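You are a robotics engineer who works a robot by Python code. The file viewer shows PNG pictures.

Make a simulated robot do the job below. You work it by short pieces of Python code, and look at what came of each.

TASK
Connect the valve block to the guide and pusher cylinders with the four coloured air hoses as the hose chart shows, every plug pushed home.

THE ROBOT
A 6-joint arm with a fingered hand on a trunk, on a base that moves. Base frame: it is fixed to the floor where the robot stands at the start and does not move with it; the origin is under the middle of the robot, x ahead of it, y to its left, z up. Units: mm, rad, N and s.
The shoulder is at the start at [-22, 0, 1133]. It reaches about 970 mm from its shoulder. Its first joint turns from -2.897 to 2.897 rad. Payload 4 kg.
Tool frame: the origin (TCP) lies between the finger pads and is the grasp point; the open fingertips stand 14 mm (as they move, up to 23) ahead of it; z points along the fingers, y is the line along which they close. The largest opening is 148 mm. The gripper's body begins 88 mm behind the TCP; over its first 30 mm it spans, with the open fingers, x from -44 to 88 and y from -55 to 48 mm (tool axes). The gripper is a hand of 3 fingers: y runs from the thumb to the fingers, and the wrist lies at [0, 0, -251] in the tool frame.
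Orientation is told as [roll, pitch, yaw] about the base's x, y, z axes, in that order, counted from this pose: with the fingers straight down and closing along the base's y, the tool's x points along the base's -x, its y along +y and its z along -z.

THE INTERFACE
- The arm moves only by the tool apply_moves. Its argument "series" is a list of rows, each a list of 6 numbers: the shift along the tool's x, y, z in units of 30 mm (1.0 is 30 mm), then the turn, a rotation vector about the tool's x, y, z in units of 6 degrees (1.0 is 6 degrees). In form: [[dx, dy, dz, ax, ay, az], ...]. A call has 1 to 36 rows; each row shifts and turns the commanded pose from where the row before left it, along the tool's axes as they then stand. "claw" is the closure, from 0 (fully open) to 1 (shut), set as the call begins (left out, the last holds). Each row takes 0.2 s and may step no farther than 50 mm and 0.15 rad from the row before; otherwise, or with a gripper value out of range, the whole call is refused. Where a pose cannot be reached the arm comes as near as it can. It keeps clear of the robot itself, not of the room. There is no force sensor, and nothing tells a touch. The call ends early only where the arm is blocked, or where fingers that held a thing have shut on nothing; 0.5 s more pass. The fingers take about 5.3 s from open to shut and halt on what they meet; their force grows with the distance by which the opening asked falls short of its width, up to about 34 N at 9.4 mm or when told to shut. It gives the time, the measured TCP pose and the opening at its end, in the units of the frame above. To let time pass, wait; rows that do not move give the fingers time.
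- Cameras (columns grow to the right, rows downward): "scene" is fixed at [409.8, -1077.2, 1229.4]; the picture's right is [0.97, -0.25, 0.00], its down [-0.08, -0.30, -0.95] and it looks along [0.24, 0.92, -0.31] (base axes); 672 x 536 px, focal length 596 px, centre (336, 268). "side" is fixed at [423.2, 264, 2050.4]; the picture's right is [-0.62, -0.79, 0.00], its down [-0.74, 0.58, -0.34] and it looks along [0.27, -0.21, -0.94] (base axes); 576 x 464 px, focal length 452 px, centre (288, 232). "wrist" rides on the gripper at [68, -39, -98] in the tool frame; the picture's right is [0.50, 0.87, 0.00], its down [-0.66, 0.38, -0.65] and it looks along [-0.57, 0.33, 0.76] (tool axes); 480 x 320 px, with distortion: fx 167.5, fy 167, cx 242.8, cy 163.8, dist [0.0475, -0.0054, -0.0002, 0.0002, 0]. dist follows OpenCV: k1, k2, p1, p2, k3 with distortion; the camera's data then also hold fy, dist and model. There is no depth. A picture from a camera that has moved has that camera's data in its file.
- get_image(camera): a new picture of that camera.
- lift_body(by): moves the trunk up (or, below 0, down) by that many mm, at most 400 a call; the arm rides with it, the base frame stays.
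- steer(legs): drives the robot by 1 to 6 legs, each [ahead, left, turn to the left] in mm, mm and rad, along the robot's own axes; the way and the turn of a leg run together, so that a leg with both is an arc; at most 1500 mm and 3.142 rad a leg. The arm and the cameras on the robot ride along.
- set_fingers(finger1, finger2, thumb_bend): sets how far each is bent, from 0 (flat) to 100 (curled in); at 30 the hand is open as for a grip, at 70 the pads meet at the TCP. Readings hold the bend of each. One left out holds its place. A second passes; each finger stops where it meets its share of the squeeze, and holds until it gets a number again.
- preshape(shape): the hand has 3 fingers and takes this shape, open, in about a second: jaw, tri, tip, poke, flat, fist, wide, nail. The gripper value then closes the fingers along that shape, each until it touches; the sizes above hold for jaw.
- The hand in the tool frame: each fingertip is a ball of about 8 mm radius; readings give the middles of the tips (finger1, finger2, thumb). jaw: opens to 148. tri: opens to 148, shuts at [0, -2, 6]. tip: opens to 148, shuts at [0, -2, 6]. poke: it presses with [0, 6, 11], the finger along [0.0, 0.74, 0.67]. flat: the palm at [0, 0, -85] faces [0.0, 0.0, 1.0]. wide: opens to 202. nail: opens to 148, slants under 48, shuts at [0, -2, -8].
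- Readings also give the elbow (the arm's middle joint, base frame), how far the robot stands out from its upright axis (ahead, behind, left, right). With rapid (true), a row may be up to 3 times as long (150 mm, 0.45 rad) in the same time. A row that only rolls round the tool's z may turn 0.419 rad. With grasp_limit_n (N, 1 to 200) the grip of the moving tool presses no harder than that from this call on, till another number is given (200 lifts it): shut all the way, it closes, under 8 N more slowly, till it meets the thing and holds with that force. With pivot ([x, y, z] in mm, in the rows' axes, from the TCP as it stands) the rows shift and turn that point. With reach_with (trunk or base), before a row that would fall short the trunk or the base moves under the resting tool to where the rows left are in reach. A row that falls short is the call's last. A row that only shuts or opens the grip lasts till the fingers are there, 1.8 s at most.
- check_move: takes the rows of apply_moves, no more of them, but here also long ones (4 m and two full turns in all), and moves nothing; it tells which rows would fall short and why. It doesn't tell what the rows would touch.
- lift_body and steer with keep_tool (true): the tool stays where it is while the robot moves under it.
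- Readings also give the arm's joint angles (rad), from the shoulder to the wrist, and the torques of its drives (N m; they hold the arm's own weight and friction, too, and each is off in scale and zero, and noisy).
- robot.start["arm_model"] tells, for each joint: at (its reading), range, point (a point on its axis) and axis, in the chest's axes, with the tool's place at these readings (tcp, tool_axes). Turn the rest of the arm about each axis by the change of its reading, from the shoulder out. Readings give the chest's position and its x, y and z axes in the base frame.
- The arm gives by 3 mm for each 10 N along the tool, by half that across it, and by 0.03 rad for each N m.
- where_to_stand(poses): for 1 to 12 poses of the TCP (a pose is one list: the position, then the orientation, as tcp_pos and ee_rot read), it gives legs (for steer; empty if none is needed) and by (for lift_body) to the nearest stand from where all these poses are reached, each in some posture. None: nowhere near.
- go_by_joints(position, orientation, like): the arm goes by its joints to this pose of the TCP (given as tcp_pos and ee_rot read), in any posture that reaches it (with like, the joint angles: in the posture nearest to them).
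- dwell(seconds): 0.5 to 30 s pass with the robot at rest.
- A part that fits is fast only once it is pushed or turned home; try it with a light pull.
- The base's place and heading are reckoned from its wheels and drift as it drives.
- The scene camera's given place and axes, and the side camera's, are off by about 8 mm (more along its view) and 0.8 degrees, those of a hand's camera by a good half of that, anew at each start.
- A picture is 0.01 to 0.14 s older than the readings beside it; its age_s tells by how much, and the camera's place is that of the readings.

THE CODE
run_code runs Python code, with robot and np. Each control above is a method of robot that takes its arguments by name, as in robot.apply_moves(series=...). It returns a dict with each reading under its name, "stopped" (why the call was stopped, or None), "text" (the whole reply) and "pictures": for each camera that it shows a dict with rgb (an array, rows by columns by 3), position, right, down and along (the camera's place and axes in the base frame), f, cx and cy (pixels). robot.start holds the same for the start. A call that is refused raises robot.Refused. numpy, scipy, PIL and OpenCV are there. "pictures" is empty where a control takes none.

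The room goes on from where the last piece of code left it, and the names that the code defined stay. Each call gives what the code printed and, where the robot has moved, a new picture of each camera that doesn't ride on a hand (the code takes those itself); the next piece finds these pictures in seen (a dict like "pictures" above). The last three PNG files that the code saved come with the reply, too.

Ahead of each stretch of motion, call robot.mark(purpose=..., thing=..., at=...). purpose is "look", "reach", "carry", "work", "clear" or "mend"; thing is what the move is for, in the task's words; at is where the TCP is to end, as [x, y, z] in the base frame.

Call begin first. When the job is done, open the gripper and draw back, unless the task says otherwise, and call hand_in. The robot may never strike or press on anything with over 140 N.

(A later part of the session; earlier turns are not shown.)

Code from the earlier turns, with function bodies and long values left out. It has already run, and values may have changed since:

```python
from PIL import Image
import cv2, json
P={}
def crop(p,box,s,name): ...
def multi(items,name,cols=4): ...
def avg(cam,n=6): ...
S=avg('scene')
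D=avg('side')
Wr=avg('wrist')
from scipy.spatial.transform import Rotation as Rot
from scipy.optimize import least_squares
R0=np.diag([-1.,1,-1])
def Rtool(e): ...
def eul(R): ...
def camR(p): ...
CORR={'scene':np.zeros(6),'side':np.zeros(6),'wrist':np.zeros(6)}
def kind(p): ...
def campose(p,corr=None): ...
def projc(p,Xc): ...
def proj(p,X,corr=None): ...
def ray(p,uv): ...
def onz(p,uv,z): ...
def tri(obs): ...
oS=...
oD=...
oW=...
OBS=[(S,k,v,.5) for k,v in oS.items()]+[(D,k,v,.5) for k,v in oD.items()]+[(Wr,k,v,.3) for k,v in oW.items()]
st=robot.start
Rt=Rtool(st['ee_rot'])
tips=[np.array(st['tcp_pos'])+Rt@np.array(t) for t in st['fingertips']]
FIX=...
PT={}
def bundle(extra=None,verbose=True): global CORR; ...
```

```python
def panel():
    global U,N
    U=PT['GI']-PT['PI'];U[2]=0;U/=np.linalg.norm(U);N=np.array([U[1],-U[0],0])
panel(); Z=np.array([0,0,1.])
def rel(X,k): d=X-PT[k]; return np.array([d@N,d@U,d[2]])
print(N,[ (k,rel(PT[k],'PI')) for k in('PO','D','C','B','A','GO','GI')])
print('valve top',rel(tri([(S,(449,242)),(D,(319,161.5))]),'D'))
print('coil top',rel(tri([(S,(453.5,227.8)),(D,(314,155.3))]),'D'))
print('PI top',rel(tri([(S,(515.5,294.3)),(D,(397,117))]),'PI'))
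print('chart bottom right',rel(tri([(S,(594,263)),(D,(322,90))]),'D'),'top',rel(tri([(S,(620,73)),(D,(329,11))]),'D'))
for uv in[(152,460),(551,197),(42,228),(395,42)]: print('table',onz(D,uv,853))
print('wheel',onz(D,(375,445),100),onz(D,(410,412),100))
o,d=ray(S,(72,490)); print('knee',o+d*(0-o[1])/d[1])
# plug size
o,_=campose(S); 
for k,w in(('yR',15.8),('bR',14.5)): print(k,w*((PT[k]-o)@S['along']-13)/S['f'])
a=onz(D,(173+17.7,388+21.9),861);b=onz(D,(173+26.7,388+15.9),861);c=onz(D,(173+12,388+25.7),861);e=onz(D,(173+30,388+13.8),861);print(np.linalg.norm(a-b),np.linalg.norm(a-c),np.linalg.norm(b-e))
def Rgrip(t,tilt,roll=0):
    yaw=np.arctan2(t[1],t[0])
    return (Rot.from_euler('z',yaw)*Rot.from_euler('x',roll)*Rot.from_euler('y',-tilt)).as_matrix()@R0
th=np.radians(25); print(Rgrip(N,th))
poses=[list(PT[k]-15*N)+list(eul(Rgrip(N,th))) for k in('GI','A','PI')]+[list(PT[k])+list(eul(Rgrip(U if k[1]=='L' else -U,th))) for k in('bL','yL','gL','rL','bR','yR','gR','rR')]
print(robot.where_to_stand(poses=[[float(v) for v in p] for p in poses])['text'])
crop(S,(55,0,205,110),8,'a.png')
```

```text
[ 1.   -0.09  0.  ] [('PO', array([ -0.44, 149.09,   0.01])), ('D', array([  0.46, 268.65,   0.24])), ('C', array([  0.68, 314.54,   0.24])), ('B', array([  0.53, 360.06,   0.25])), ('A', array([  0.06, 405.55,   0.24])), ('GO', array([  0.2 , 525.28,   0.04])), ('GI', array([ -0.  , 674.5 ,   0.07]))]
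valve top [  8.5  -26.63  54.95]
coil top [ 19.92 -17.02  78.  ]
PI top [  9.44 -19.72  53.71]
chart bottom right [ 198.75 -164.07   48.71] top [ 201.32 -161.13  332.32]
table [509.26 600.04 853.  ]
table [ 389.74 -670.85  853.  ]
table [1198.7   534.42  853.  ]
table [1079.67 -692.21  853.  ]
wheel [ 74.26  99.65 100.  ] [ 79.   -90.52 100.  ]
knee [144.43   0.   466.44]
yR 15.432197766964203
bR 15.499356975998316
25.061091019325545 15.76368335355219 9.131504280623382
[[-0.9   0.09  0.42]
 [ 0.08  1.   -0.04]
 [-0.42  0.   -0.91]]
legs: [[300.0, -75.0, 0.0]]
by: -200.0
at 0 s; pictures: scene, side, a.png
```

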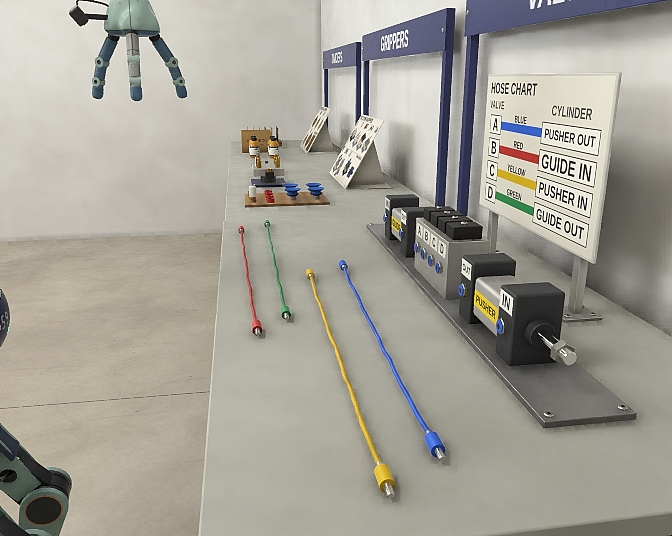

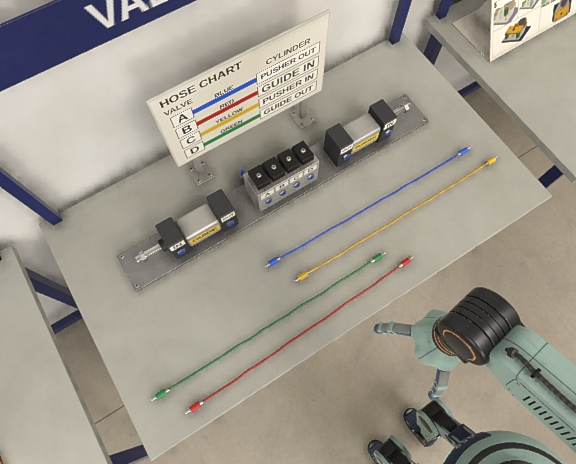

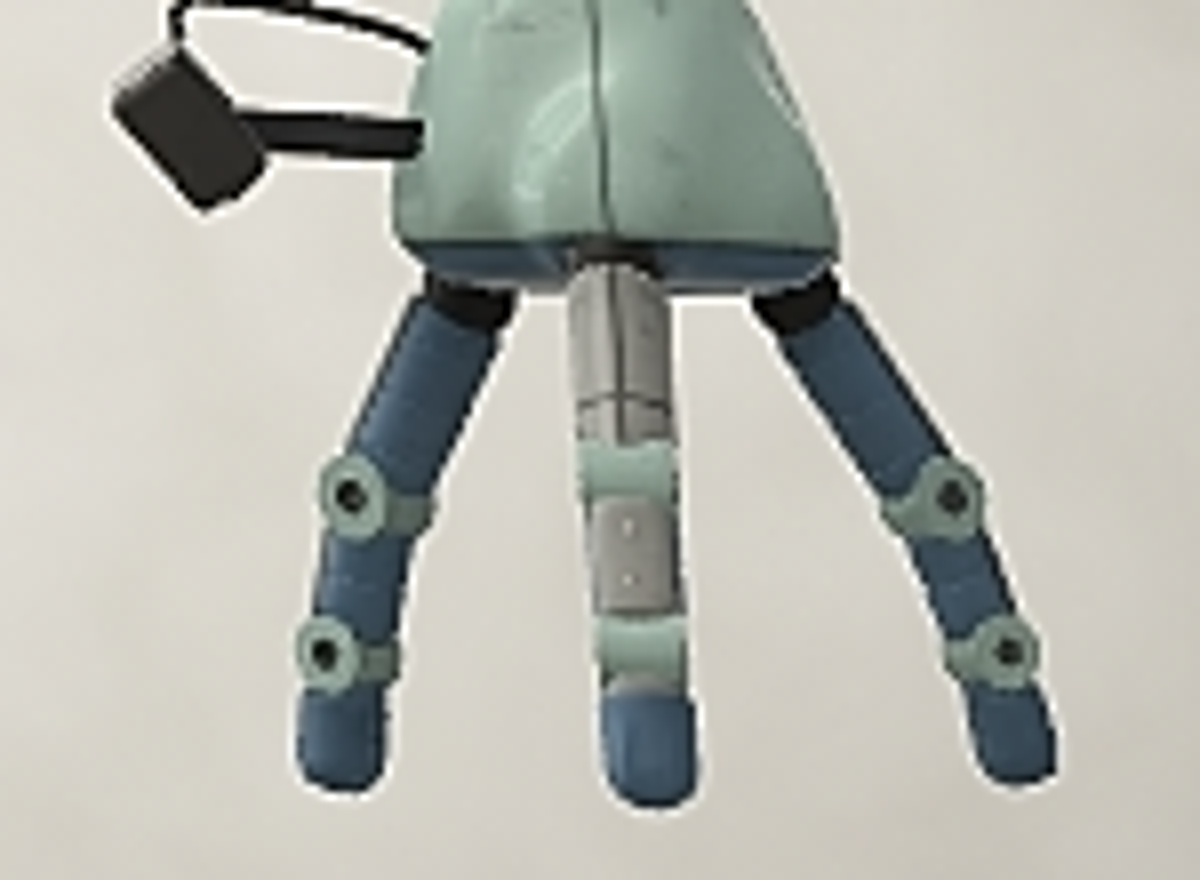

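```python
AM=robot.start['arm_model']; q0=np.array(AM['at']); rng=np.array(AM['range'])
def fk(q,cp,cR):
    R=np.eye(3);t=np.zeros(3)
    for i in range(7):
        if i==2: continue
        Ri=Rot.from_rotvec(np.array(AM['axis'][i])*(q[i]-q0[i])).as_matrix(); p=np.array(AM['point'][i])
        t=t+R@(p-Ri@p); R=R@Ri
    return cp+cR@(R@np.array(AM['tcp'])+t), cR@R@np.array(AM['tool_axes']).T
cp0=np.array(st['chest position']);cR0=np.array(st['chest axes']).T
print(fk(q0,cp0,cR0))
IX=[0,1,3,4,5,6]
def ik(p,R,cp,cR,qi):
    def f(x):
        q=np.zeros(7);q[IX]=x; a,B=fk(q,cp,cR)
        return np.r_[a-p,200*Rot.from_matrix(B@R.T).as_rotvec()]
    s=least_squares(f,np.array(qi)[IX]); q=np.zeros(7);q[IX]=s.x; return q,np.abs(s.fun).max()
for bx,by,bh in[(200,-60,0),(240,-70,0)]:
    print(bx,by,bh); Rz=Rot.from_euler('z',bh).as_matrix()
    for k in('GI','A','PI','bL','yL','gL','rL','bR','yR','gR','rR'):
        t=N if k[0].isupper() else (U if k[1]=='L' else -U)
        qi=q0.copy(); qi[6]=-1.5-np.arctan2(t[1],t[0])
        print(k,*ik(PT[k]-(15*N if k[0].isupper() else 0),Rgrip(t,th),Rz@cp0+[bx,by,0],Rz@cR0,qi))
print(rng.T)
```

```text
(array([ 346.25,   16.8 , 1221.91]), array([[-1.,  0.,  0.],
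       [ 0.,  1.,  0.],
       [-0.,  0., -1.]]))
200 -60 0
GI [-0.53  0.96  0.    1.02 -0.47  0.74 -0.66] 3.410605131648481e-13
A [-0.12  0.67  0.    1.61 -0.32  0.33 -1.08] 3.532426725250544e-13
PI [ 0.59  0.82  0.    1.33  0.52  0.55 -2.44] 5.684341886080802e-14
bL [-0.07  0.73  0.    1.69  0.73  0.66 -3.58] 4.547473508864641e-13
yL [ 0.01  0.6   0.    2.    0.9   0.57 -3.86] 2.2737367544323206e-13
gL [-0.81  0.96  0.    1.24  0.36  0.54 -2.53] 5.684341886080801e-13
rL [-0.85  0.78  0.    1.66  0.56  0.31 -2.73] 1.1368683772161603e-13
bR [ 0.7   0.96  0.    1.24 -0.46  0.66 -0.25] 3.410605131648481e-13
yR [ 0.83  0.91  0.    1.36 -0.46  0.54 -0.35] 6.821210263296962e-13
gR [-0.03  0.52  0.    2.21 -0.95  0.55  1.01] 2.0463630789890885e-12
rR [ 0.11  0.47  0.    2.39 -1.24  0.45  1.18] 3.4566263099233104e-13
240 -70 0
GI [-0.57  0.88  0.    1.2  -0.54  0.67 -0.54] 3.433545984022926e-13
A [-0.15  0.59  0.    1.76 -0.47  0.26 -0.9 ] 1.297362217655973e-11
PI [ 0.61  0.73  0.    1.52  0.63  0.48 -2.59] 1.670826251193638e-13
bL [-0.09  0.66  0.    1.84  0.82  0.59 -3.66] 2.7995383788947947e-12
yL [-0.01  0.55  0.    2.13  1.02  0.51 -3.98] 2.2737367544323206e-13
gL [-0.87  0.92  0.    1.34  0.35  0.46 -2.49] 3.410605131648481e-13
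rL [-0.92  0.76  0.    1.73  0.58  0.25 -2.69] 2.494482987198533e-13
bR [ 0.73  0.87  0.    1.43 -0.53  0.55 -0.2 ] 3.734675517372023e-13
yR [ 0.87  0.84  0.    1.52 -0.52  0.44 -0.31] 1.158540068159956e-13
gR [-0.07  0.48  0.    2.34 -1.05  0.51  1.17] 3.410605131648481e-13
rR [ 0.1   0.44  0.    2.51 -1.42  0.43  1.4 ] 1.8204590572247256e-13
[[-2.86 -1.47  0.    0.03 -2.86 -2.01 -3.  ]
 [ 2.86  2.06  0.    2.57  2.86  2.01  3.  ]]
at 0 s; pictures: none, as the robot has not moved
```

```python
for bx,by,dz in[(230,-120,-200),(230,-220,-200),(230,-200,-270)]:
    print(bx,by,dz)
    for k in('GI','A','PI','bL','yL','gL','rL','bR','yR','gR','rR'):
        t=N if k[0].isupper() else (U if k[1]=='L' else -U)
        qi=q0.copy(); qi[6]=-1.5-np.arctan2(t[1],t[0])
        out=[]
        for roll in(0,-.2):
            q,e=ik(PT[k]-(15*N if k[0].isupper() else 0),Rgrip(t,th,roll),cp0+[bx,by,dz],cR0,qi); out+=[q[IX],round(e,1)]
        print(k,*out)
o,d=ray(S,(10,315)); print('body',o+d*(0-o[1])/d[1])
crop(D,(330,270,576,464),4,'a.png');crop(S,(0,270,200,536),3,'b.png')
```

```text
230 -120 -200
GI [-0.65  0.85  0.68 -0.39  1.2  -0.76] 0.0 [-0.7   1.09  0.21 -0.52  1.53 -0.87] 3.2
A [-0.25  0.36  1.52 -0.25  0.75 -1.08] 0.0 [-0.33  0.41  1.46 -0.5   0.88 -0.93] 0.0
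PI [ 0.55  0.43  1.43  0.34  0.81 -2.2 ] 0.0 [ 0.47  0.38  1.51  0.06  0.66 -2.01] 0.0
bL [-0.2   0.35  1.69  0.5   0.91 -3.15] 0.0 [-0.22  0.26  1.86  0.55  0.66 -3.28] 0.0
yL [-0.14  0.15  2.    0.56  0.84 -3.28] 0.0 [-0.17  0.06  2.15  0.65  0.61 -3.43] 0.0
gL [-0.94  0.8   0.97  0.16  0.93 -2.2 ] 0.0 [-1.    0.73  1.13 -0.09  0.74 -2.07] 0.0
rL [-1.    0.55  1.45  0.16  0.7  -2.18] 0.0 [-1.07  0.5   1.54 -0.18  0.56 -1.93] 0.0
bR [ 0.69  0.51  1.45 -0.37  0.87 -0.36] 0.0 [ 0.64  0.62  1.27 -0.44  1.12 -0.4 ] 0.0
yR [ 0.83  0.46  1.57 -0.34  0.76 -0.51] 0.0 [ 0.78  0.55  1.42 -0.45  1.   -0.49] 0.0
gR [-0.21  0.02  2.19 -0.53  1.02  0.64] 0.0 [-0.18  0.12  2.06 -0.42  1.18  0.46] 0.0
rR [-0.08 -0.14  2.38 -0.56  0.94  0.54] 0.0 [-0.05 -0.02  2.25 -0.46  1.09  0.38] 0.0
230 -220 -200
GI [-0.76  1.11  0.21 -0.41  1.34 -0.74] 15.1 [-0.8   1.12  0.21 -0.56  1.4  -0.77] 25.4
A [-0.43  0.45  1.38 -0.35  0.84 -0.87] 0.0 [-0.5   0.52  1.27 -0.54  1.03 -0.8 ] 0.0
PI [ 0.37  0.31  1.61  0.24  0.7  -1.99] 0.0 [ 0.28  0.28  1.65 -0.12  0.62 -1.71] 0.0
bL [-0.39  0.42  1.58  0.45  0.87 -2.94] 0.0 [-0.43  0.33  1.74  0.42  0.6  -2.98] 0.0
yL [-0.37  0.21  1.92  0.51  0.76 -3.04] 0.0 [-0.42  0.13  2.06  0.5   0.51 -3.09] 0.0
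gL [-1.02  1.2   0.21  0.09  1.21 -2.06] 11.9 [-1.08  1.2   0.21 -0.11  1.17 -2.03] 3.6
rL [-1.08  0.81  0.97  0.08  0.9  -2.03] 0.0 [-1.14  0.76  1.09 -0.19  0.76 -1.87] 0.0
bR [ 0.53  0.37  1.69 -0.45  0.85 -0.15] 0.0 [ 0.49  0.47  1.52 -0.47  1.1  -0.21] 0.0
yR [ 0.68  0.29  1.83 -0.43  0.73 -0.28] 0.0 [ 0.63  0.38  1.69 -0.49  0.97 -0.3 ] 0.0
gR [-0.48  0.1   2.09 -0.47  1.13  0.84] 0.0 [-0.42  0.19  1.97 -0.35  1.28  0.64] 0.0
rR [-0.41 -0.07  2.31 -0.49  1.07  0.81] 0.0 [-0.35  0.03  2.2  -0.38  1.2   0.61] 0.0
230 -200 -270
GI [-0.75  1.01  0.21 -0.41  1.4  -0.78] 19.4 [-0.79  1.03  0.21 -0.56  1.45 -0.83] 29.5
A [-0.4   0.39  1.27 -0.3   1.   -0.97] 0.0 [-0.48  0.46  1.17 -0.49  1.16 -0.91] 0.0
PI [ 0.42  0.28  1.44  0.23  0.9  -1.99] 0.0 [ 0.33  0.25  1.5  -0.06  0.81 -1.81] 0.0
bL [-0.36  0.34  1.5   0.41  1.03 -2.88] 0.0 [-0.4   0.24  1.67  0.36  0.77 -2.92] 0.0
yL [-0.33  0.11  1.84  0.45  0.94 -2.96] 0.0 [-0.38  0.02  1.98  0.4   0.7  -2.99] 0.0
gL [-1.02  1.1   0.21  0.09  1.3  -2.06] 12.5 [-1.07  1.1   0.21 -0.1   1.27 -2.04] 4.0
rL [-1.08  0.72  0.95  0.08  1.02 -2.02] 0.0 [-1.14  0.66  1.08 -0.17  0.88 -1.9 ] 0.0
bR [ 0.57  0.32  1.54 -0.38  1.   -0.29] 0.0 [ 0.53  0.43  1.37 -0.44  1.24 -0.33] 0.0
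yR [ 0.73  0.24  1.68 -0.35  0.89 -0.43] 0.0 [ 0.68  0.34  1.54 -0.44  1.12 -0.43] 0.0
gR [-0.44 -0.02  2.01 -0.44  1.3   0.71] 0.0 [-0.38  0.08  1.89 -0.35  1.44  0.55] 0.0
rR [-0.36 -0.2   2.22 -0.46  1.25  0.65] 0.0 [-0.3  -0.09  2.11 -0.37  1.38  0.49] 0.0
body [ 91.49   0.   844.93]
at 0 s; pictures: a.png, b.png
```

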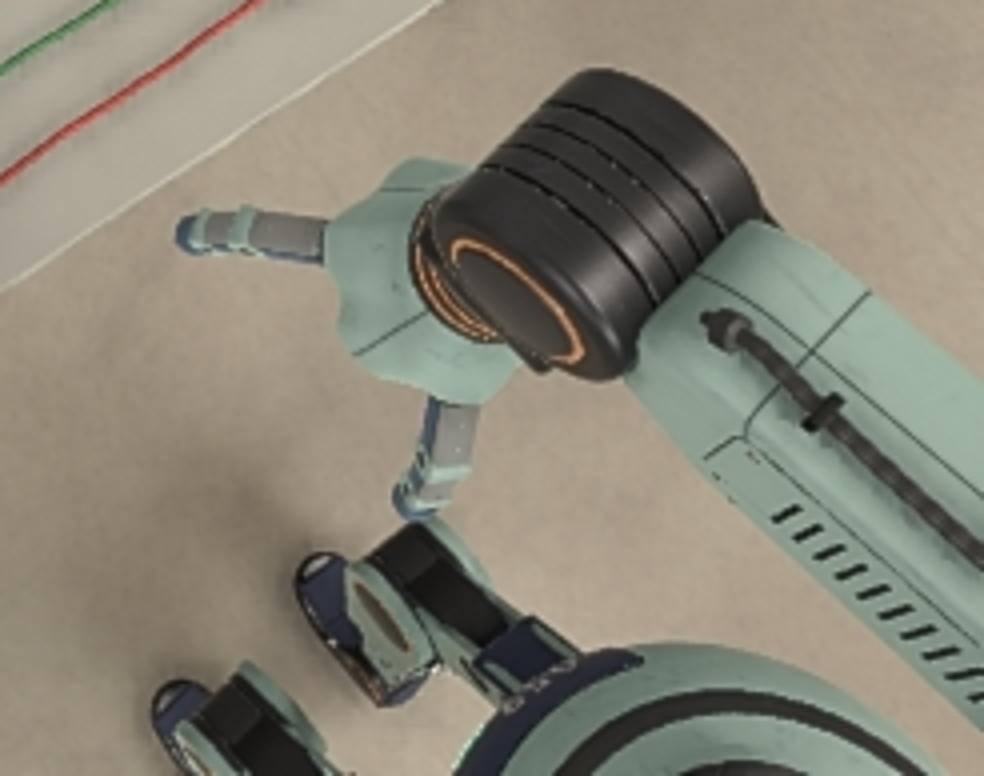

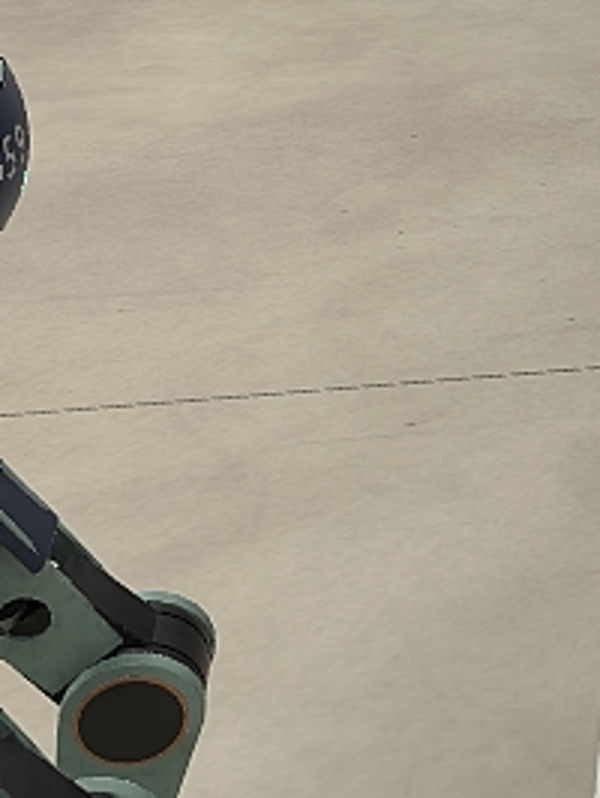

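```python
LOG=[]
def show(r):
    global last
    last=r; LOG.append({k:v for k,v in r.items() if k not in('pictures','text')})
    print({k:r.get(k) for k in('stopped','time_s','tcp_pos','ee_rot','grip_width','bend','fingertips','joint angles','joint torques','robot x, y, heading','chest position')})
robot.mark(purpose='reach',thing='blue hose plug',at=[float(v) for v in PT['bL']])
r=robot.lift_body(by=-200); show(r); print(r['text'])
cp1=np.array(r['chest position']);cR1=np.array(r['chest axes']).T
for bx,by in[(160,-290),(200,-290)]:
    print(bx,by)
    for k in('A','PI','bL','yL','bR','yR','gR','rR'):
        t=N if k[0].isupper() else (U if k[1]=='L' else -U)
        qi=q0.copy(); qi[6]=-1.5-np.arctan2(t[1],t[0])
        q,e=ik(PT[k]-(15*N if k[0].isupper() else 0),Rgrip(t,th,-.15),cp1+[bx,by,0],cR1,qi); print(k,q[IX],round(e,1))
```

```text
{'stopped': None, 'time_s': 3.0, 'tcp_pos': [344.3, 17.1, 1023.0], 'ee_rot': [-0.001, 0.003, 0.0], 'grip_width': 147.9, 'bend': [30.0, 30.0, 30.0], 'fingertips': [[70.9, 41.2, 6.6], [-70.8, 40.8, 5.7], [0.4, -81.9, 7.1]], 'joint angles': [-0.059, -0.253, 0.0, 1.799, -0.014, 1.372, -1.51], 'joint torques': [0.34, -9.25, -0.32, -7.96, -0.06, -0.03, 0.02], 'robot x, y, heading': [0.3, 0.0, -0.001], 'chest position': [-58.4, 0.2, 936.4]}
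time_s: 3.0
tcp_pos: [344.3, 17.1, 1023.0]
ee_rot: [-0.001, 0.003, 0.0]
grip_width: 147.9
shape: jaw
bend: [30.0, 30.0, 30.0]
fingertips: [[70.9, 41.2, 6.6], [-70.8, 40.8, 5.7], [0.4, -81.9, 7.1]]
joint angles: [-0.059, -0.253, 0.0, 1.799, -0.014, 1.372, -1.51]
joint torques: [0.34, -9.25, -0.32, -7.96, -0.06, -0.03, 0.02]
elbow: [-3.0, -2.7, 1307.9]
trunk travel left (down, up): [-82.0, 235.0]
robot x, y, heading: [0.3, 0.0, -0.001]
stands out: [428.0, 317.0, 356.0, 260.0]
chest position: [-58.4, 0.2, 936.4]
chest axes: [[0.9746, 0.0, -0.2238], [0.0, 1.0, 0.0], [0.2238, 0.0, 0.9746]]
160 -290
A [-0.55  0.85  0.48 -0.49  1.35 -0.95] 0.0
PI [ 0.15  0.34  1.37 -0.12  0.76 -1.58] 0.0
bL [-0.49  0.52  1.25  0.25  0.83 -2.76] 0.0
yL [-0.5   0.29  1.66  0.3   0.66 -2.82] 0.0
bR [ 0.34  0.45  1.35 -0.41  1.19 -0.11] 0.0
yR [ 0.47  0.33  1.59 -0.42  1.04 -0.18] 0.0
gR [-0.51  0.31  1.63 -0.38  1.41  0.73] 0.0
rR [-0.47  0.14  1.9  -0.4   1.3   0.73] 0.0
200 -290
A [-0.58  0.65  0.88 -0.54  1.19 -0.81] 0.0
PI [ 0.16  0.24  1.55 -0.12  0.69 -1.58] 0.0
bL [-0.53  0.43  1.43  0.25  0.74 -2.74] 0.0
yL [-0.54  0.21  1.8   0.29  0.59 -2.79] 0.0
bR [ 0.37  0.36  1.53 -0.43  1.11 -0.1 ] 0.0
yR [ 0.51  0.25  1.73 -0.43  0.97 -0.19] 0.0
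gR [-0.56  0.23  1.76 -0.38  1.37  0.78] 0.0
rR [-0.52  0.06  2.02 -0.4   1.27  0.79] 0.0
at 3 s; pictures: scene, side
```

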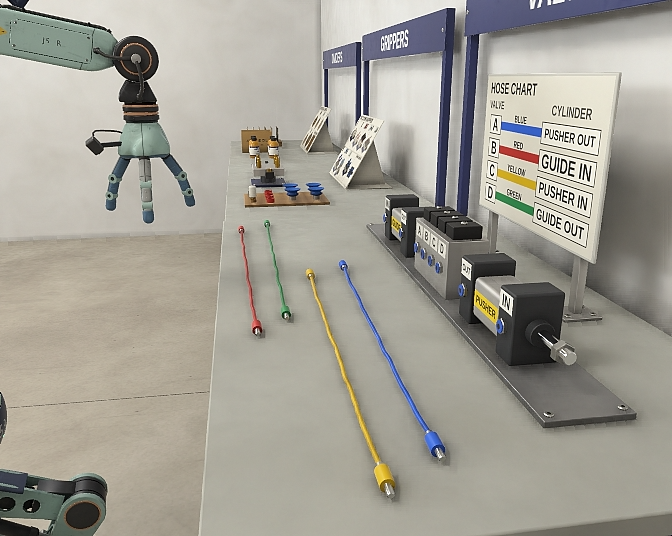

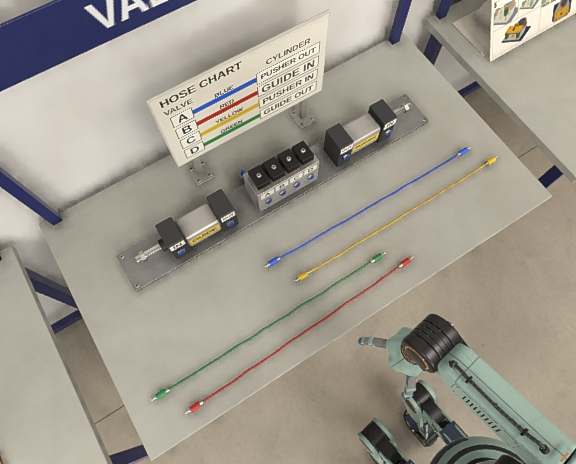

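```python
S1=avg('scene',3);D1=avg('side',3);W1=avg('wrist',4); r1=last
def tipsW(r): return [np.array(r['tcp_pos'])+Rtool(r['ee_rot'])@np.array(t) for t in r['fingertips']]
def look(p,items,name,h=15,s=10,cols=5):
    ims=[]
    for k,X in items:
        uv=proj(p,X); H,W=p['rgb'].shape[:2]
        o,R=campose(p)
        if not(0<uv[0]<W and 0<uv[1]<H) or (X-o)@R[:,2]<0: continue
        cx,cy=int(round(uv[0])),int(round(uv[1]))
        a=np.array(Image.fromarray(p['rgb']).crop((cx-h,cy-h,cx+h,cy+h)).resize((2*h*s,2*h*s),Image.BICUBIC))
        cv2.drawMarker(a,(int((uv[0]-cx+h)*s),int((uv[1]-cy+h)*s)),(255,0,255),0,7,1)
        cv2.putText(a,f"{k} o={cx-h},{cy-h}",(3,14),0,0.5,(255,255,255),1); ims.append(a)
    W=2*h*s; rows=(len(ims)+cols-1)//cols; out=np.zeros((rows*W,min(cols,len(ims))*W,3),np.uint8)
    for k,a in enumerate(ims): out[k//cols*W:k//cols*W+W,k%cols*W:k%cols*W+W]=a
    Image.fromarray(out).save(name)
look(W1,PT.items(),'a.png'); look(S1,enumerate(tipsW(r1)),'b.png'); crop(W1,(0,0,480,320),2,'c.png')
```

```text
at 3 s; pictures: a.png, b.png, c.png
```

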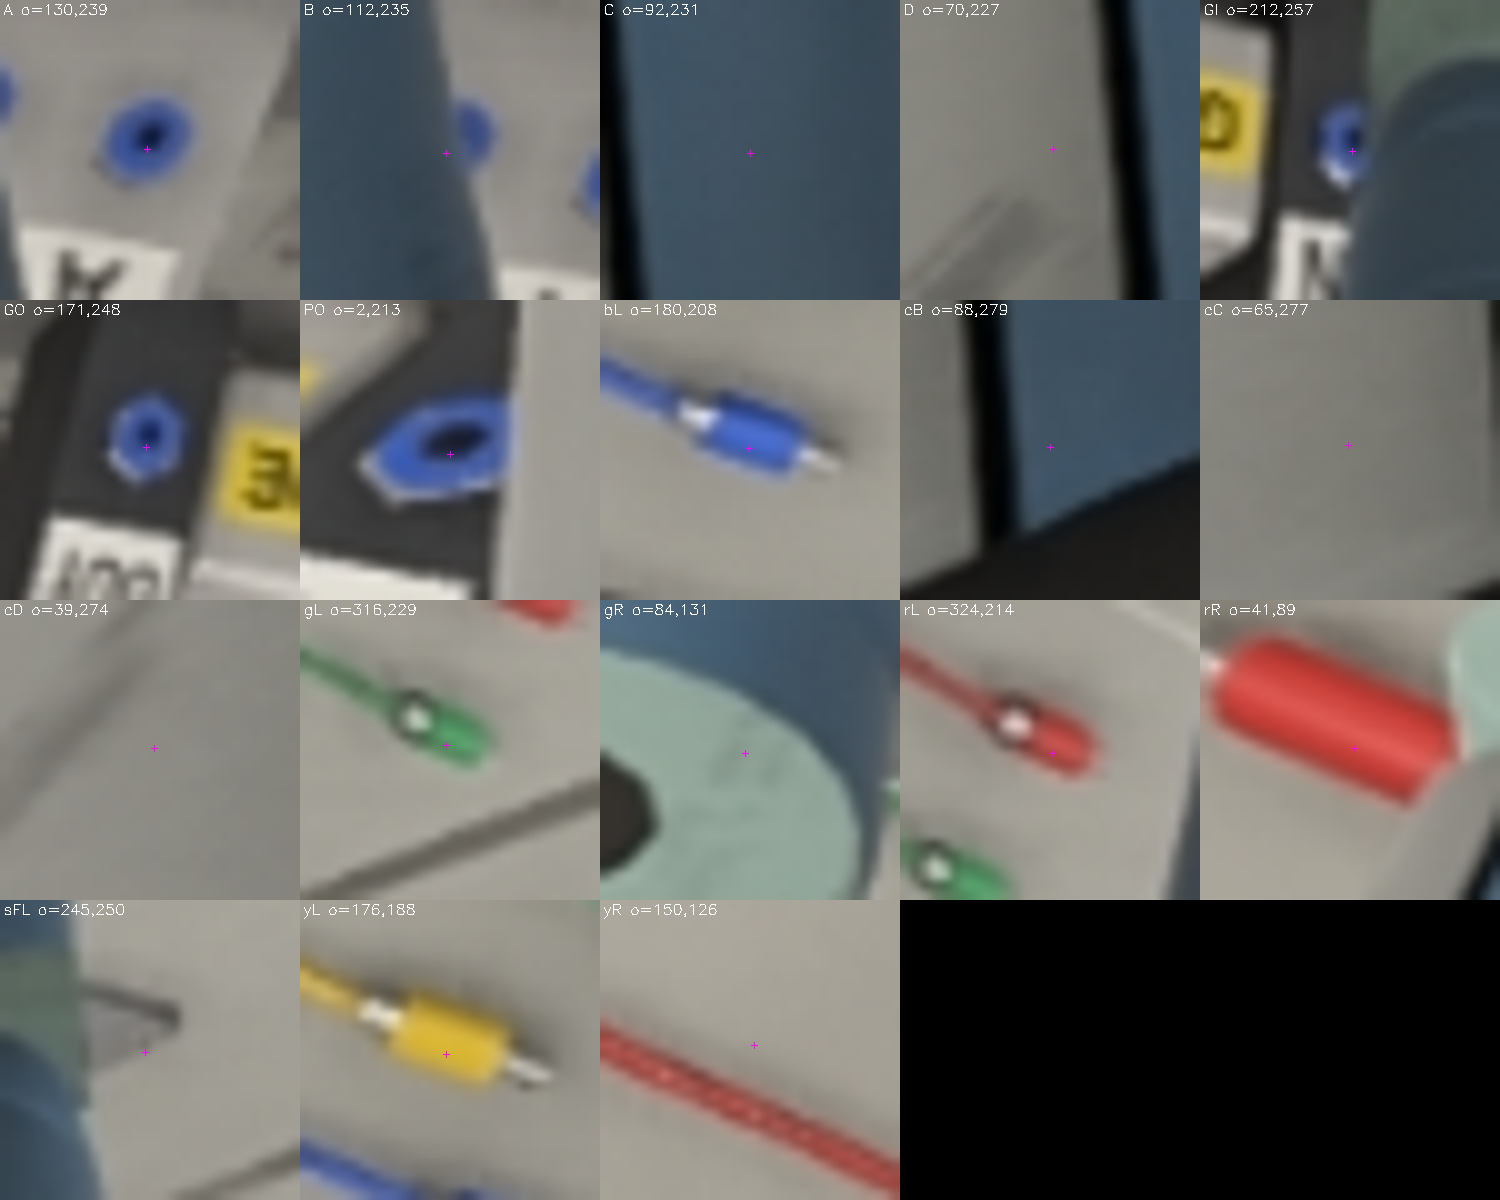

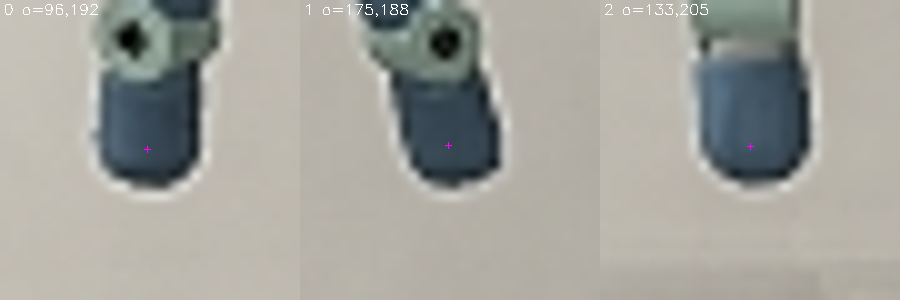

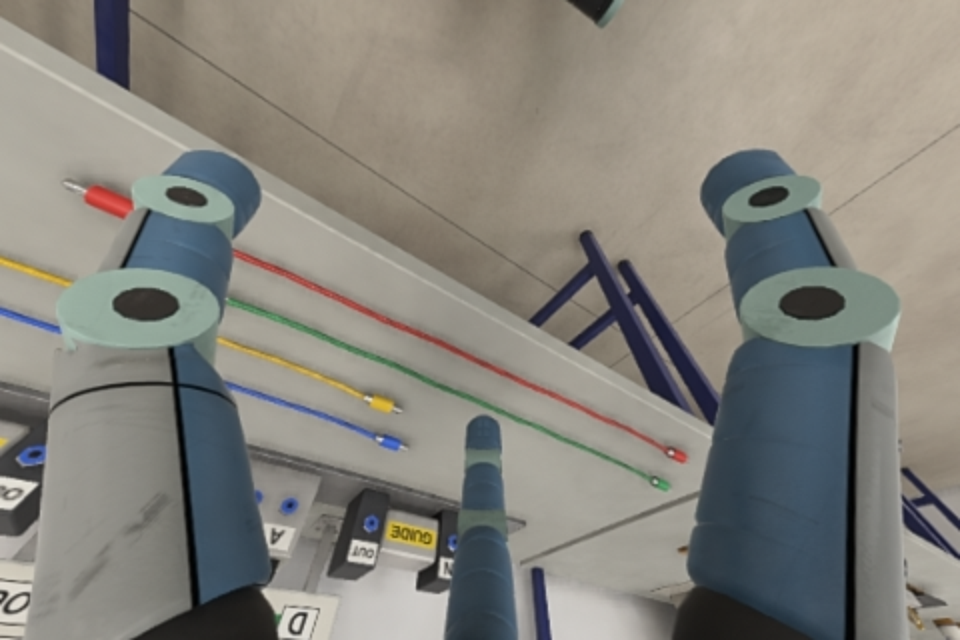

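```python
OBS+=[(W1,k,v,.3) for k,v in dict(A=(145.1,252.6),GO=(185.9,261.4),PO=(17.3,227.1),bL=(195.1,221.6),gL=(330.0,241.9),rL=(338.3,227.5),yL=(190.8,202.1)).items()]+[(W1,'rR',(54.6,100.9),.7)]
t1=tipsW(r1)
FIX=[(S,tips[0],(97.7,94.5),.7),(S,tips[1],(182.1,93.8),.7),(S,tips[2],(136.4,96),.7),(D,tips[0],(433,395.2),1),(D,tips[1],(378.5,328.7),1),
     (S1,t1[0],(111.1,206.2),.7),(S1,t1[1],(190.1,202.3),.7),(S1,t1[2],(148.5,218.7),.7)]
bundle(); panel()
print([proj(W1,t) for t in t1])
r=robot.steer(legs=[[205,-280,0]]); show(r)
W2=avg('wrist',4);r2=r;S2=avg('scene',3)
look(W2,PT.items(),'a.png'); look(S2,enumerate(tipsW(r2)),'b.png'); look(W2,enumerate(tipsW(r2)),'c.png',h=40,s=6)
```

```text
cost 30.324235062084956 183
scene [  1.3   -5.22 -26.73] [ 0.27 -0.18  0.21] sd [3.07 1.58 3.34] [0.09 0.16 0.15]
side [ 1.88 -6.95  1.47] [ 0.18 -0.15 -0.32] sd [2.97 3.56 2.89] [0.19 0.17 0.16]
wrist [1.35 0.83 6.03] [0.27 0.01 0.11] sd [1.73 1.52 1.29] [0.14 0.14 0.13]
A [855.22  -5.83 909.76] [1.79 2.33 1.58]
B [851.55 -51.6  909.79] [1.74 2.38 1.59]
C [847.38 -97.45 909.78] [1.74 2.37 1.58]
D [ 842.8  -143.65  909.78] [1.75 2.37 1.58]
GI [880.89 264.91 909.39] [2.03 2.65 1.68]
GO [866.83 114.69 909.33] [1.89 2.41 1.66]
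PI [ 816.5  -414.25  910.09] [1.97 2.45 1.57]
PO [ 830.04 -264.93  910.14] [1.83 2.36 1.55]
bL [725.42  81.39 857.29] [1.66 2.17 1.31]
bR [ 650.53 -580.22  857.31] [2.1  2.62 1.32]
cB [897.29 -56.15 993.19] [1.84 2.57 1.83]
cC [ 892.79 -102.12  993.44] [1.84 2.58 1.8 ]
cD [ 888.64 -148.07  993.15] [1.85 2.6  1.77]
gL [622.33 508.13 857.24] [1.97 2.8  1.32]
gR [ 559.29 -154.34  857.25] [1.28 1.91 1.29]
rL [545.84 457.55 857.28] [1.76 2.59 1.31]
rR [ 502.24 -207.32  857.37] [1.25 1.87 1.28]
sBR [ 900.56 -570.26  860.56] [2.66 3.05 1.82]
sFL [894.12 411.32 860.54] [2.55 3.02 1.82]
sFR [ 804.7  -561.23  860.56] [2.37 2.9  1.81]
yL [644.21  41.22 857.33] [1.42 2.   1.3 ]
yR [ 577.92 -621.49  857.34] [2.06 2.58 1.32]
[array([367.55,  94.35]), array([241.93, 215.89]), array([114.84,  93.84])]
{'stopped': None, 'time_s': 6.2, 'tcp_pos': [560.0, -277.0, 1022.8], 'ee_rot': [-0.001, 0.001, 0.0], 'grip_width': 147.9, 'bend': [30.0, 30.0, 30.0], 'fingertips': [[70.9, 41.2, 6.6], [-70.8, 40.8, 5.7], [0.4, -81.9, 7.1]], 'joint angles': [-0.059, -0.253, 0.0, 1.799, -0.014, 1.37, -1.51], 'joint torques': [0.21, -8.92, -0.22, -7.52, -0.12, -0.08, 0.03], 'robot x, y, heading': [215.4, -293.9, -0.002], 'chest position': [158.0, -292.8, 935.4]}
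at 6 s; pictures: scene, side, a.png, b.png, c.png
```

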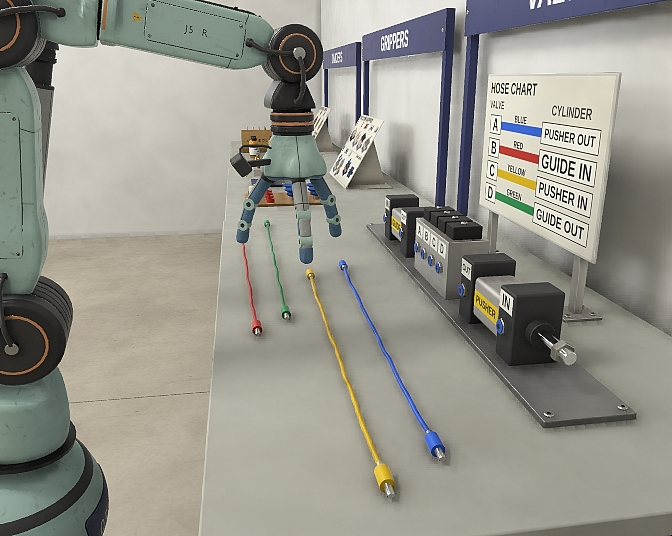

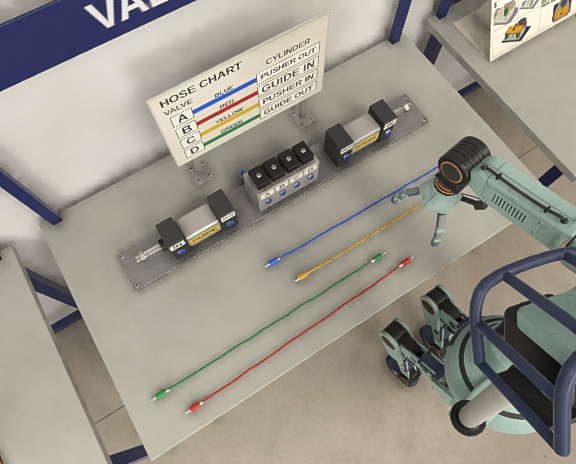

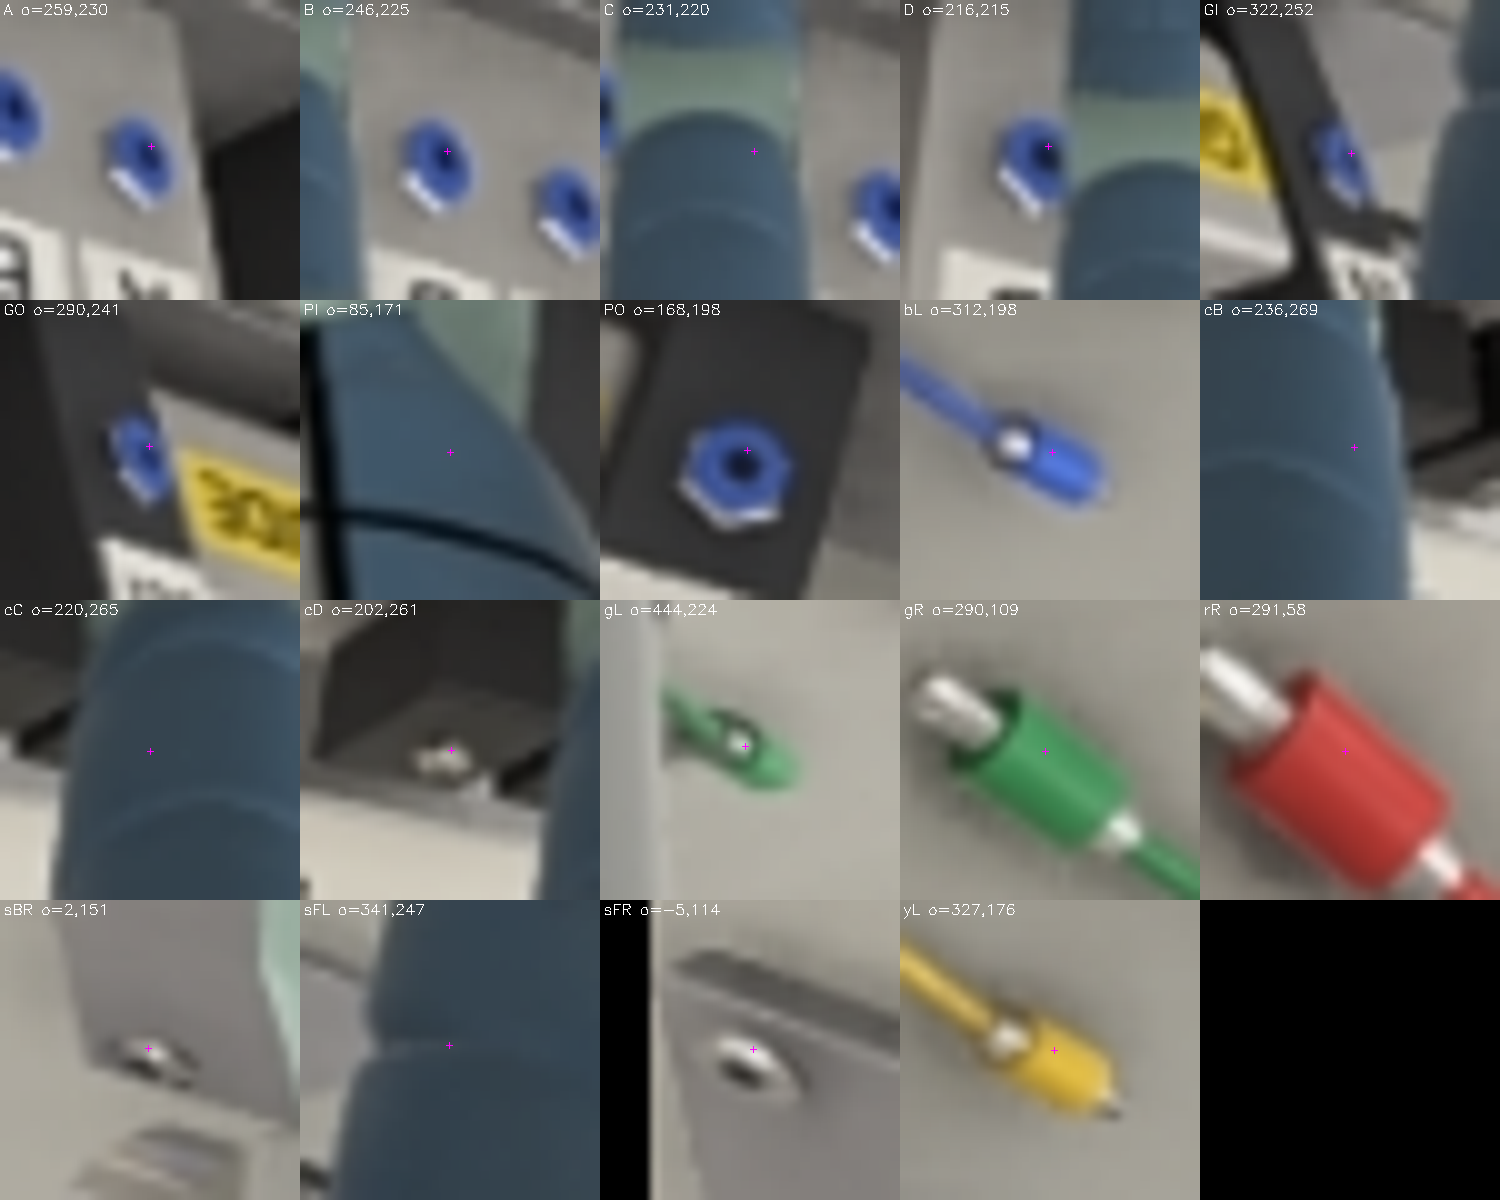

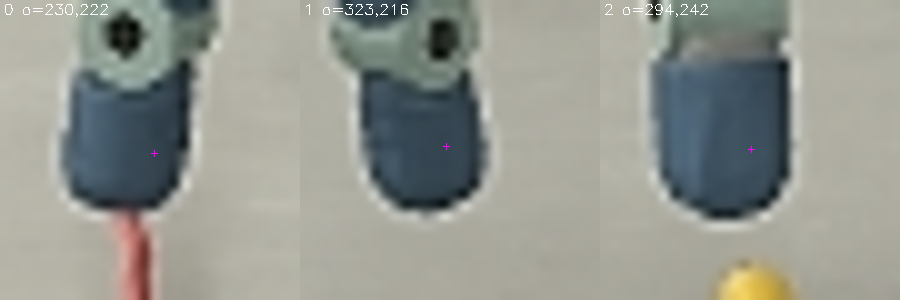

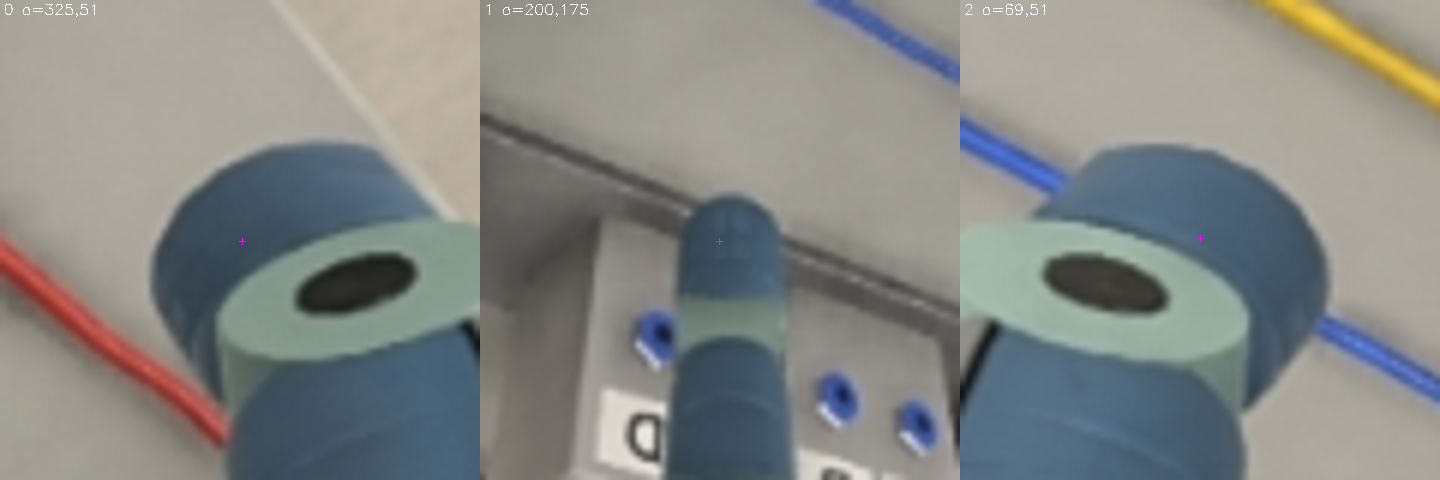

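```python
r=robot.get_image(camera='wrist'); print(r['text']); p=r['pictures']['wrist']
print({k:v for k,v in r.items() if k not in('pictures','text')})
np.set_printoptions(precision=4,suppress=True,linewidth=150)
Rt=Rtool(st['ee_rot']); print(Rt.T@(Wr['position']-st['tcp_pos']),Rt.T@camR(Wr))
print(W1['position'],W2['position'],p['position'])
if 'tcp_pos' in r:
    Rt=Rtool(r['ee_rot']); print(Rt.T@(p['position']-r['tcp_pos']),Rt.T@camR(p))
np.set_printoptions(precision=2,suppress=True,linewidth=150)
```

```text
taken
{'stopped': None, 'taken': ''}
[ 67.9978 -39.5977 -97.6925] [[ 0.4994 -0.6548 -0.5673]
 [ 0.8664  0.3764  0.3282]
 [-0.0014 -0.6554  0.7553]]
[ 276.3  -22.5 1119.5] [ 492.5 -314.2 1119. ] [ 492.5 -314.2 1119. ]
at 6 s; pictures: none, as the robot has not moved
```

```python
Rt=Rtool(st['ee_rot']); MP=Rt.T@(Wr['position']-st['tcp_pos']); MR=Rt.T@camR(Wr)
def tcp_of(p):
    R=camR(p)@MR.T; return np.array(p['position'])-R@MP,R
def tipsP(p,ft):
    t,R=tcp_of(p); return [t+R@np.array(f) for f in ft]
Wr['stand']=0;W1['stand']=0;W2['stand']=1; STAND=1; OFF={0:np.zeros(3)}
OBS+=[(W2,k,v,.3) for k,v in dict(A=(273.5,245.7),B=(260.2,241.1),D=(230.2,230.7),GO=(304.4,256.6),PO=(182.1,214.5),bL=(326.7,214),yL=(341.9,192),gR=(304.1,125.9),cD=(216.4,276.8)).items()]+[(W2,k,v,.6) for k,v in dict(rR=(304.8,76),gL=(459,239.2),sFR=(9.6,131),sBR=(16.3,167.3),GI=(336.7,268.2)).items()]
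ft0=st['fingertips']; tips=tipsP(Wr,ft0);t1=tipsP(W1,ft0);t2=tipsP(W2,ft0)
FIX=[(S,tips[0],(97.7,94.5),.7,0),(S,tips[1],(182.1,93.8),.7,0),(S,tips[2],(136.4,96),.7,0),(D,tips[0],(433,395.2),1,0),(D,tips[1],(378.5,328.7),1,0),
     (S1,t1[0],(111.1,206.2),.7,0),(S1,t1[1],(190.1,202.3),.7,0),(S1,t1[2],(148.5,218.7),.7,0),
     (S2,t2[0],(242.3,237.5),.7,1),(S2,t2[1],(335.6,231.6),.7,1),(S2,t2[2],(306.5,257.5),.7,1),
     (W2,t2[1],(241.9,215.8),.7,1),(W2,t2[0],(373.5,94.5),3,1),(W2,t2[2],(106.5,94.5),3,1)]
SYM=[((384.3,98.2),(93.3,98.2)),((406,151),(73,151.5))]
def undist(p,uv):
    K=np.array([[p['f'],0,p['cx']],[0,p['fy'],p['cy']],[0,0,1]])
    return cv2.undistortPointsIter(np.array(uv,float).reshape(-1,1,2),K,np.array(p['dist']),None,None,(3,50,1e-9))[:,0]
SYMd=[[np.r_[undist(Wr,u)[0],1] for u in pr] for pr in SYM]
C0=np.array([600.,-100,0])
def bundle(verbose=True):
    global CORR
    names=sorted({o[1] for o in OBS})
    for n in names:
        if n not in PT: PT[n]=tri([(o[0],o[2]) for o in OBS if o[1]==n])
    groups={}
    for o in OBS: groups.setdefault(id(o[0]),[]).append(o)
    G=[(g[0][0],[names.index(o[1]) for o in g],np.array([o[2] for o in g]),np.array([o[3] for o in g])[:,None]) for g in groups.values()]
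    CR={id(g[0]):camR(g[0]) for g in G+FIX}
    ns=STAND; n0=18+3*ns
    x0=np.concatenate([CORR[c] for c in('scene','side','wrist')]+[OFF.get(i,np.zeros(3)) for i in range(ns)]+[PT[n] for n in names])
    m=np.array([.5,.8660254,0])
    def f(x):
        c=dict(scene=x[:6],side=x[6:12],wrist=x[12:18]); X=x[n0:].reshape(-1,3); pts=dict(zip(names,X)); off=list(x[18:n0].reshape(-1,3))+[np.zeros(3)]
        dR={k:Rot.from_rotvec(v[3:]).as_matrix() for k,v in c.items()}; Rz=[Rot.from_euler('z',o[2]).as_matrix() for o in off]
        def toW(X,s): return (X-C0)@Rz[s].T+C0+[off[s][0],off[s][1],0]
        def pj(p,X):
            k=kind(p)
            if k=='wrist': s=p['stand']; X=(X-C0-[off[s][0],off[s][1],0])@Rz[s]+C0
            return projc(p,((X-p['position'])@CR[id(p)]-c[k][:3])@dR[k])
        r=[((pj(p,X[ix])-uv)/s).ravel() for p,ix,uv,s in G]+[(pj(p,toW(Xf,sn))-uv)/s for p,Xf,uv,s,sn in FIX]
        sg=np.array([5,5,18,.008,.008,.008])
        r+=[c['scene']/sg,c['side']/sg,c['wrist']/(sg*.55)]+[o/[10,10,.02] for o in off[:-1]]
        o=MP+MR@c['wrist'][:3]
        for a,b in SYMd:
            da=MR@dR['wrist']@a; db=MR@dR['wrist']@b; db=db-2*(db@m)*m; ob=o-2*(o@m)*m
            s_=-(o@[-.5,.866,0]+9.5)/(da@[-.5,.866,0]); Pp=o+s_*da
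            r.append(np.cross(Pp-ob,db/np.linalg.norm(db))/.5)
        z=np.array([pts[k][2] for k in('rL','gL','yL','bL','rR','gR','yR','bR')]); r.append((z-z.mean())/.3)
        for grp in(('A','B','C','D','GI','GO','PO','PI'),('sFR','sBR','sFL')):
            z=np.array([pts[k][2] for k in grp]); r.append((z-z.mean())/.2)
        u=pts['GI']-pts['PI'];n=np.array([u[1],-u[0],0])/np.linalg.norm(u)
        r.append(np.array([(pts[k]-pts['PI'])@n/.3 for k in('A','B','C','D','GO','PO')]))
        r+=[(pts['A']+pts['C']-2*pts['B'])/.1,(pts['B']+pts['D']-2*pts['C'])/.1]
        return np.concatenate(r)
    s=least_squares(f,x0,loss='soft_l1',f_scale=2,x_scale='jac'); x=s.x
    CORR=dict(scene=x[:6],side=x[6:12],wrist=x[12:18]); PT.update(zip(names,x[n0:].reshape(-1,3))); OFF.update(enumerate(x[18:n0].reshape(-1,3)))
    sd=np.sqrt(np.diag(np.linalg.pinv(s.jac.T@s.jac))); panel()
    print('cost',s.cost,len(s.fun),{k:v*[1,1,57.3] for k,v in OFF.items()},'yaw',np.degrees(np.arctan2(N[1],N[0])))
    for i,c in enumerate(CORR): print(c,CORR[c][:3],np.degrees(CORR[c][3:]),'sd',sd[6*i:6*i+3],np.degrees(sd[6*i+3:6*i+6]))
    if verbose:
        for i,n in enumerate(names): print(n,PT[n],sd[n0+3*i:n0+3+3*i])
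    return s
s=bundle()
for p,X,uv,_,sn in FIX[8:]: print(proj(p,X)-uv)
```

```text
cost 36.72250355194862 244 {0: array([2.56, 1.24, 0.  ])} yaw -5.392880655058652
scene [  4.67  -5.4  -29.66] [ 0.22 -0.15  0.15] sd [2.13 1.15 2.27] [0.07 0.13 0.1 ]
side [ 1.02 -5.18  1.1 ] [ 0.38 -0.27 -0.29] sd [2.96 3.27 2.98] [0.15 0.14 0.14]
wrist [ 1.78 -0.86  8.56] [ 0.08 -0.14  0.06] sd [0.29 0.65 0.78] [0.1 0.1 0.1]
A [860.55  -4.79 908.68] [1.22 1.18 0.89]
B [856.23 -50.88 908.7 ] [1.15 1.08 0.88]
C [851.91 -96.98 908.71] [1.11 1.03 0.88]
D [ 847.58 -143.07  908.72] [1.09 1.05 0.89]
GI [886.12 266.17 908.7 ] [1.68 1.84 0.9 ]
GO [871.9  115.82 908.62] [1.41 1.43 0.89]
PI [ 821.89 -414.2   908.67] [1.16 1.09 0.89]
PO [ 835.9  -264.7   908.74] [1.07 0.92 0.88]
bL [730.08  82.6  855.5 ] [1.31 1.26 0.85]
bR [ 655.19 -580.75  855.51] [1.14 1.32 0.86]
cB [902.25 -55.56 992.5 ] [1.49 1.66 1.31]
cC [ 897.77 -101.65  992.77] [1.45 1.63 1.27]
cD [ 893.62 -147.75  992.03] [1.41 1.17 0.96]
gL [626.38 509.6  855.47] [1.99 2.25 0.87]
gR [ 563.25 -153.04  855.48] [0.73 0.75 0.85]
rL [550.02 458.8  855.46] [1.89 2.09 0.86]
rR [ 506.31 -206.02  855.56] [0.7  0.81 0.84]
sBR [ 906.13 -571.53  859.53] [1.56 1.26 0.98]
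sFL [899.38 412.84 859.5 ] [2.37 2.23 1.  ]
sFR [ 809.92 -562.31  859.51] [1.3  1.11 0.97]
yL [648.41  42.37 855.52] [1.1  1.09 0.84]
yR [ 582.15 -622.21  855.52] [1.09 1.36 0.87]
[0.97 0.18]
[-0.62 -0.37]
[-0.21 -0.12]
[-0.16  0.35]
[-3.87 -1.31]
[ 5.43 -1.77]
at 6 s; pictures: none, as the robot has not moved
```

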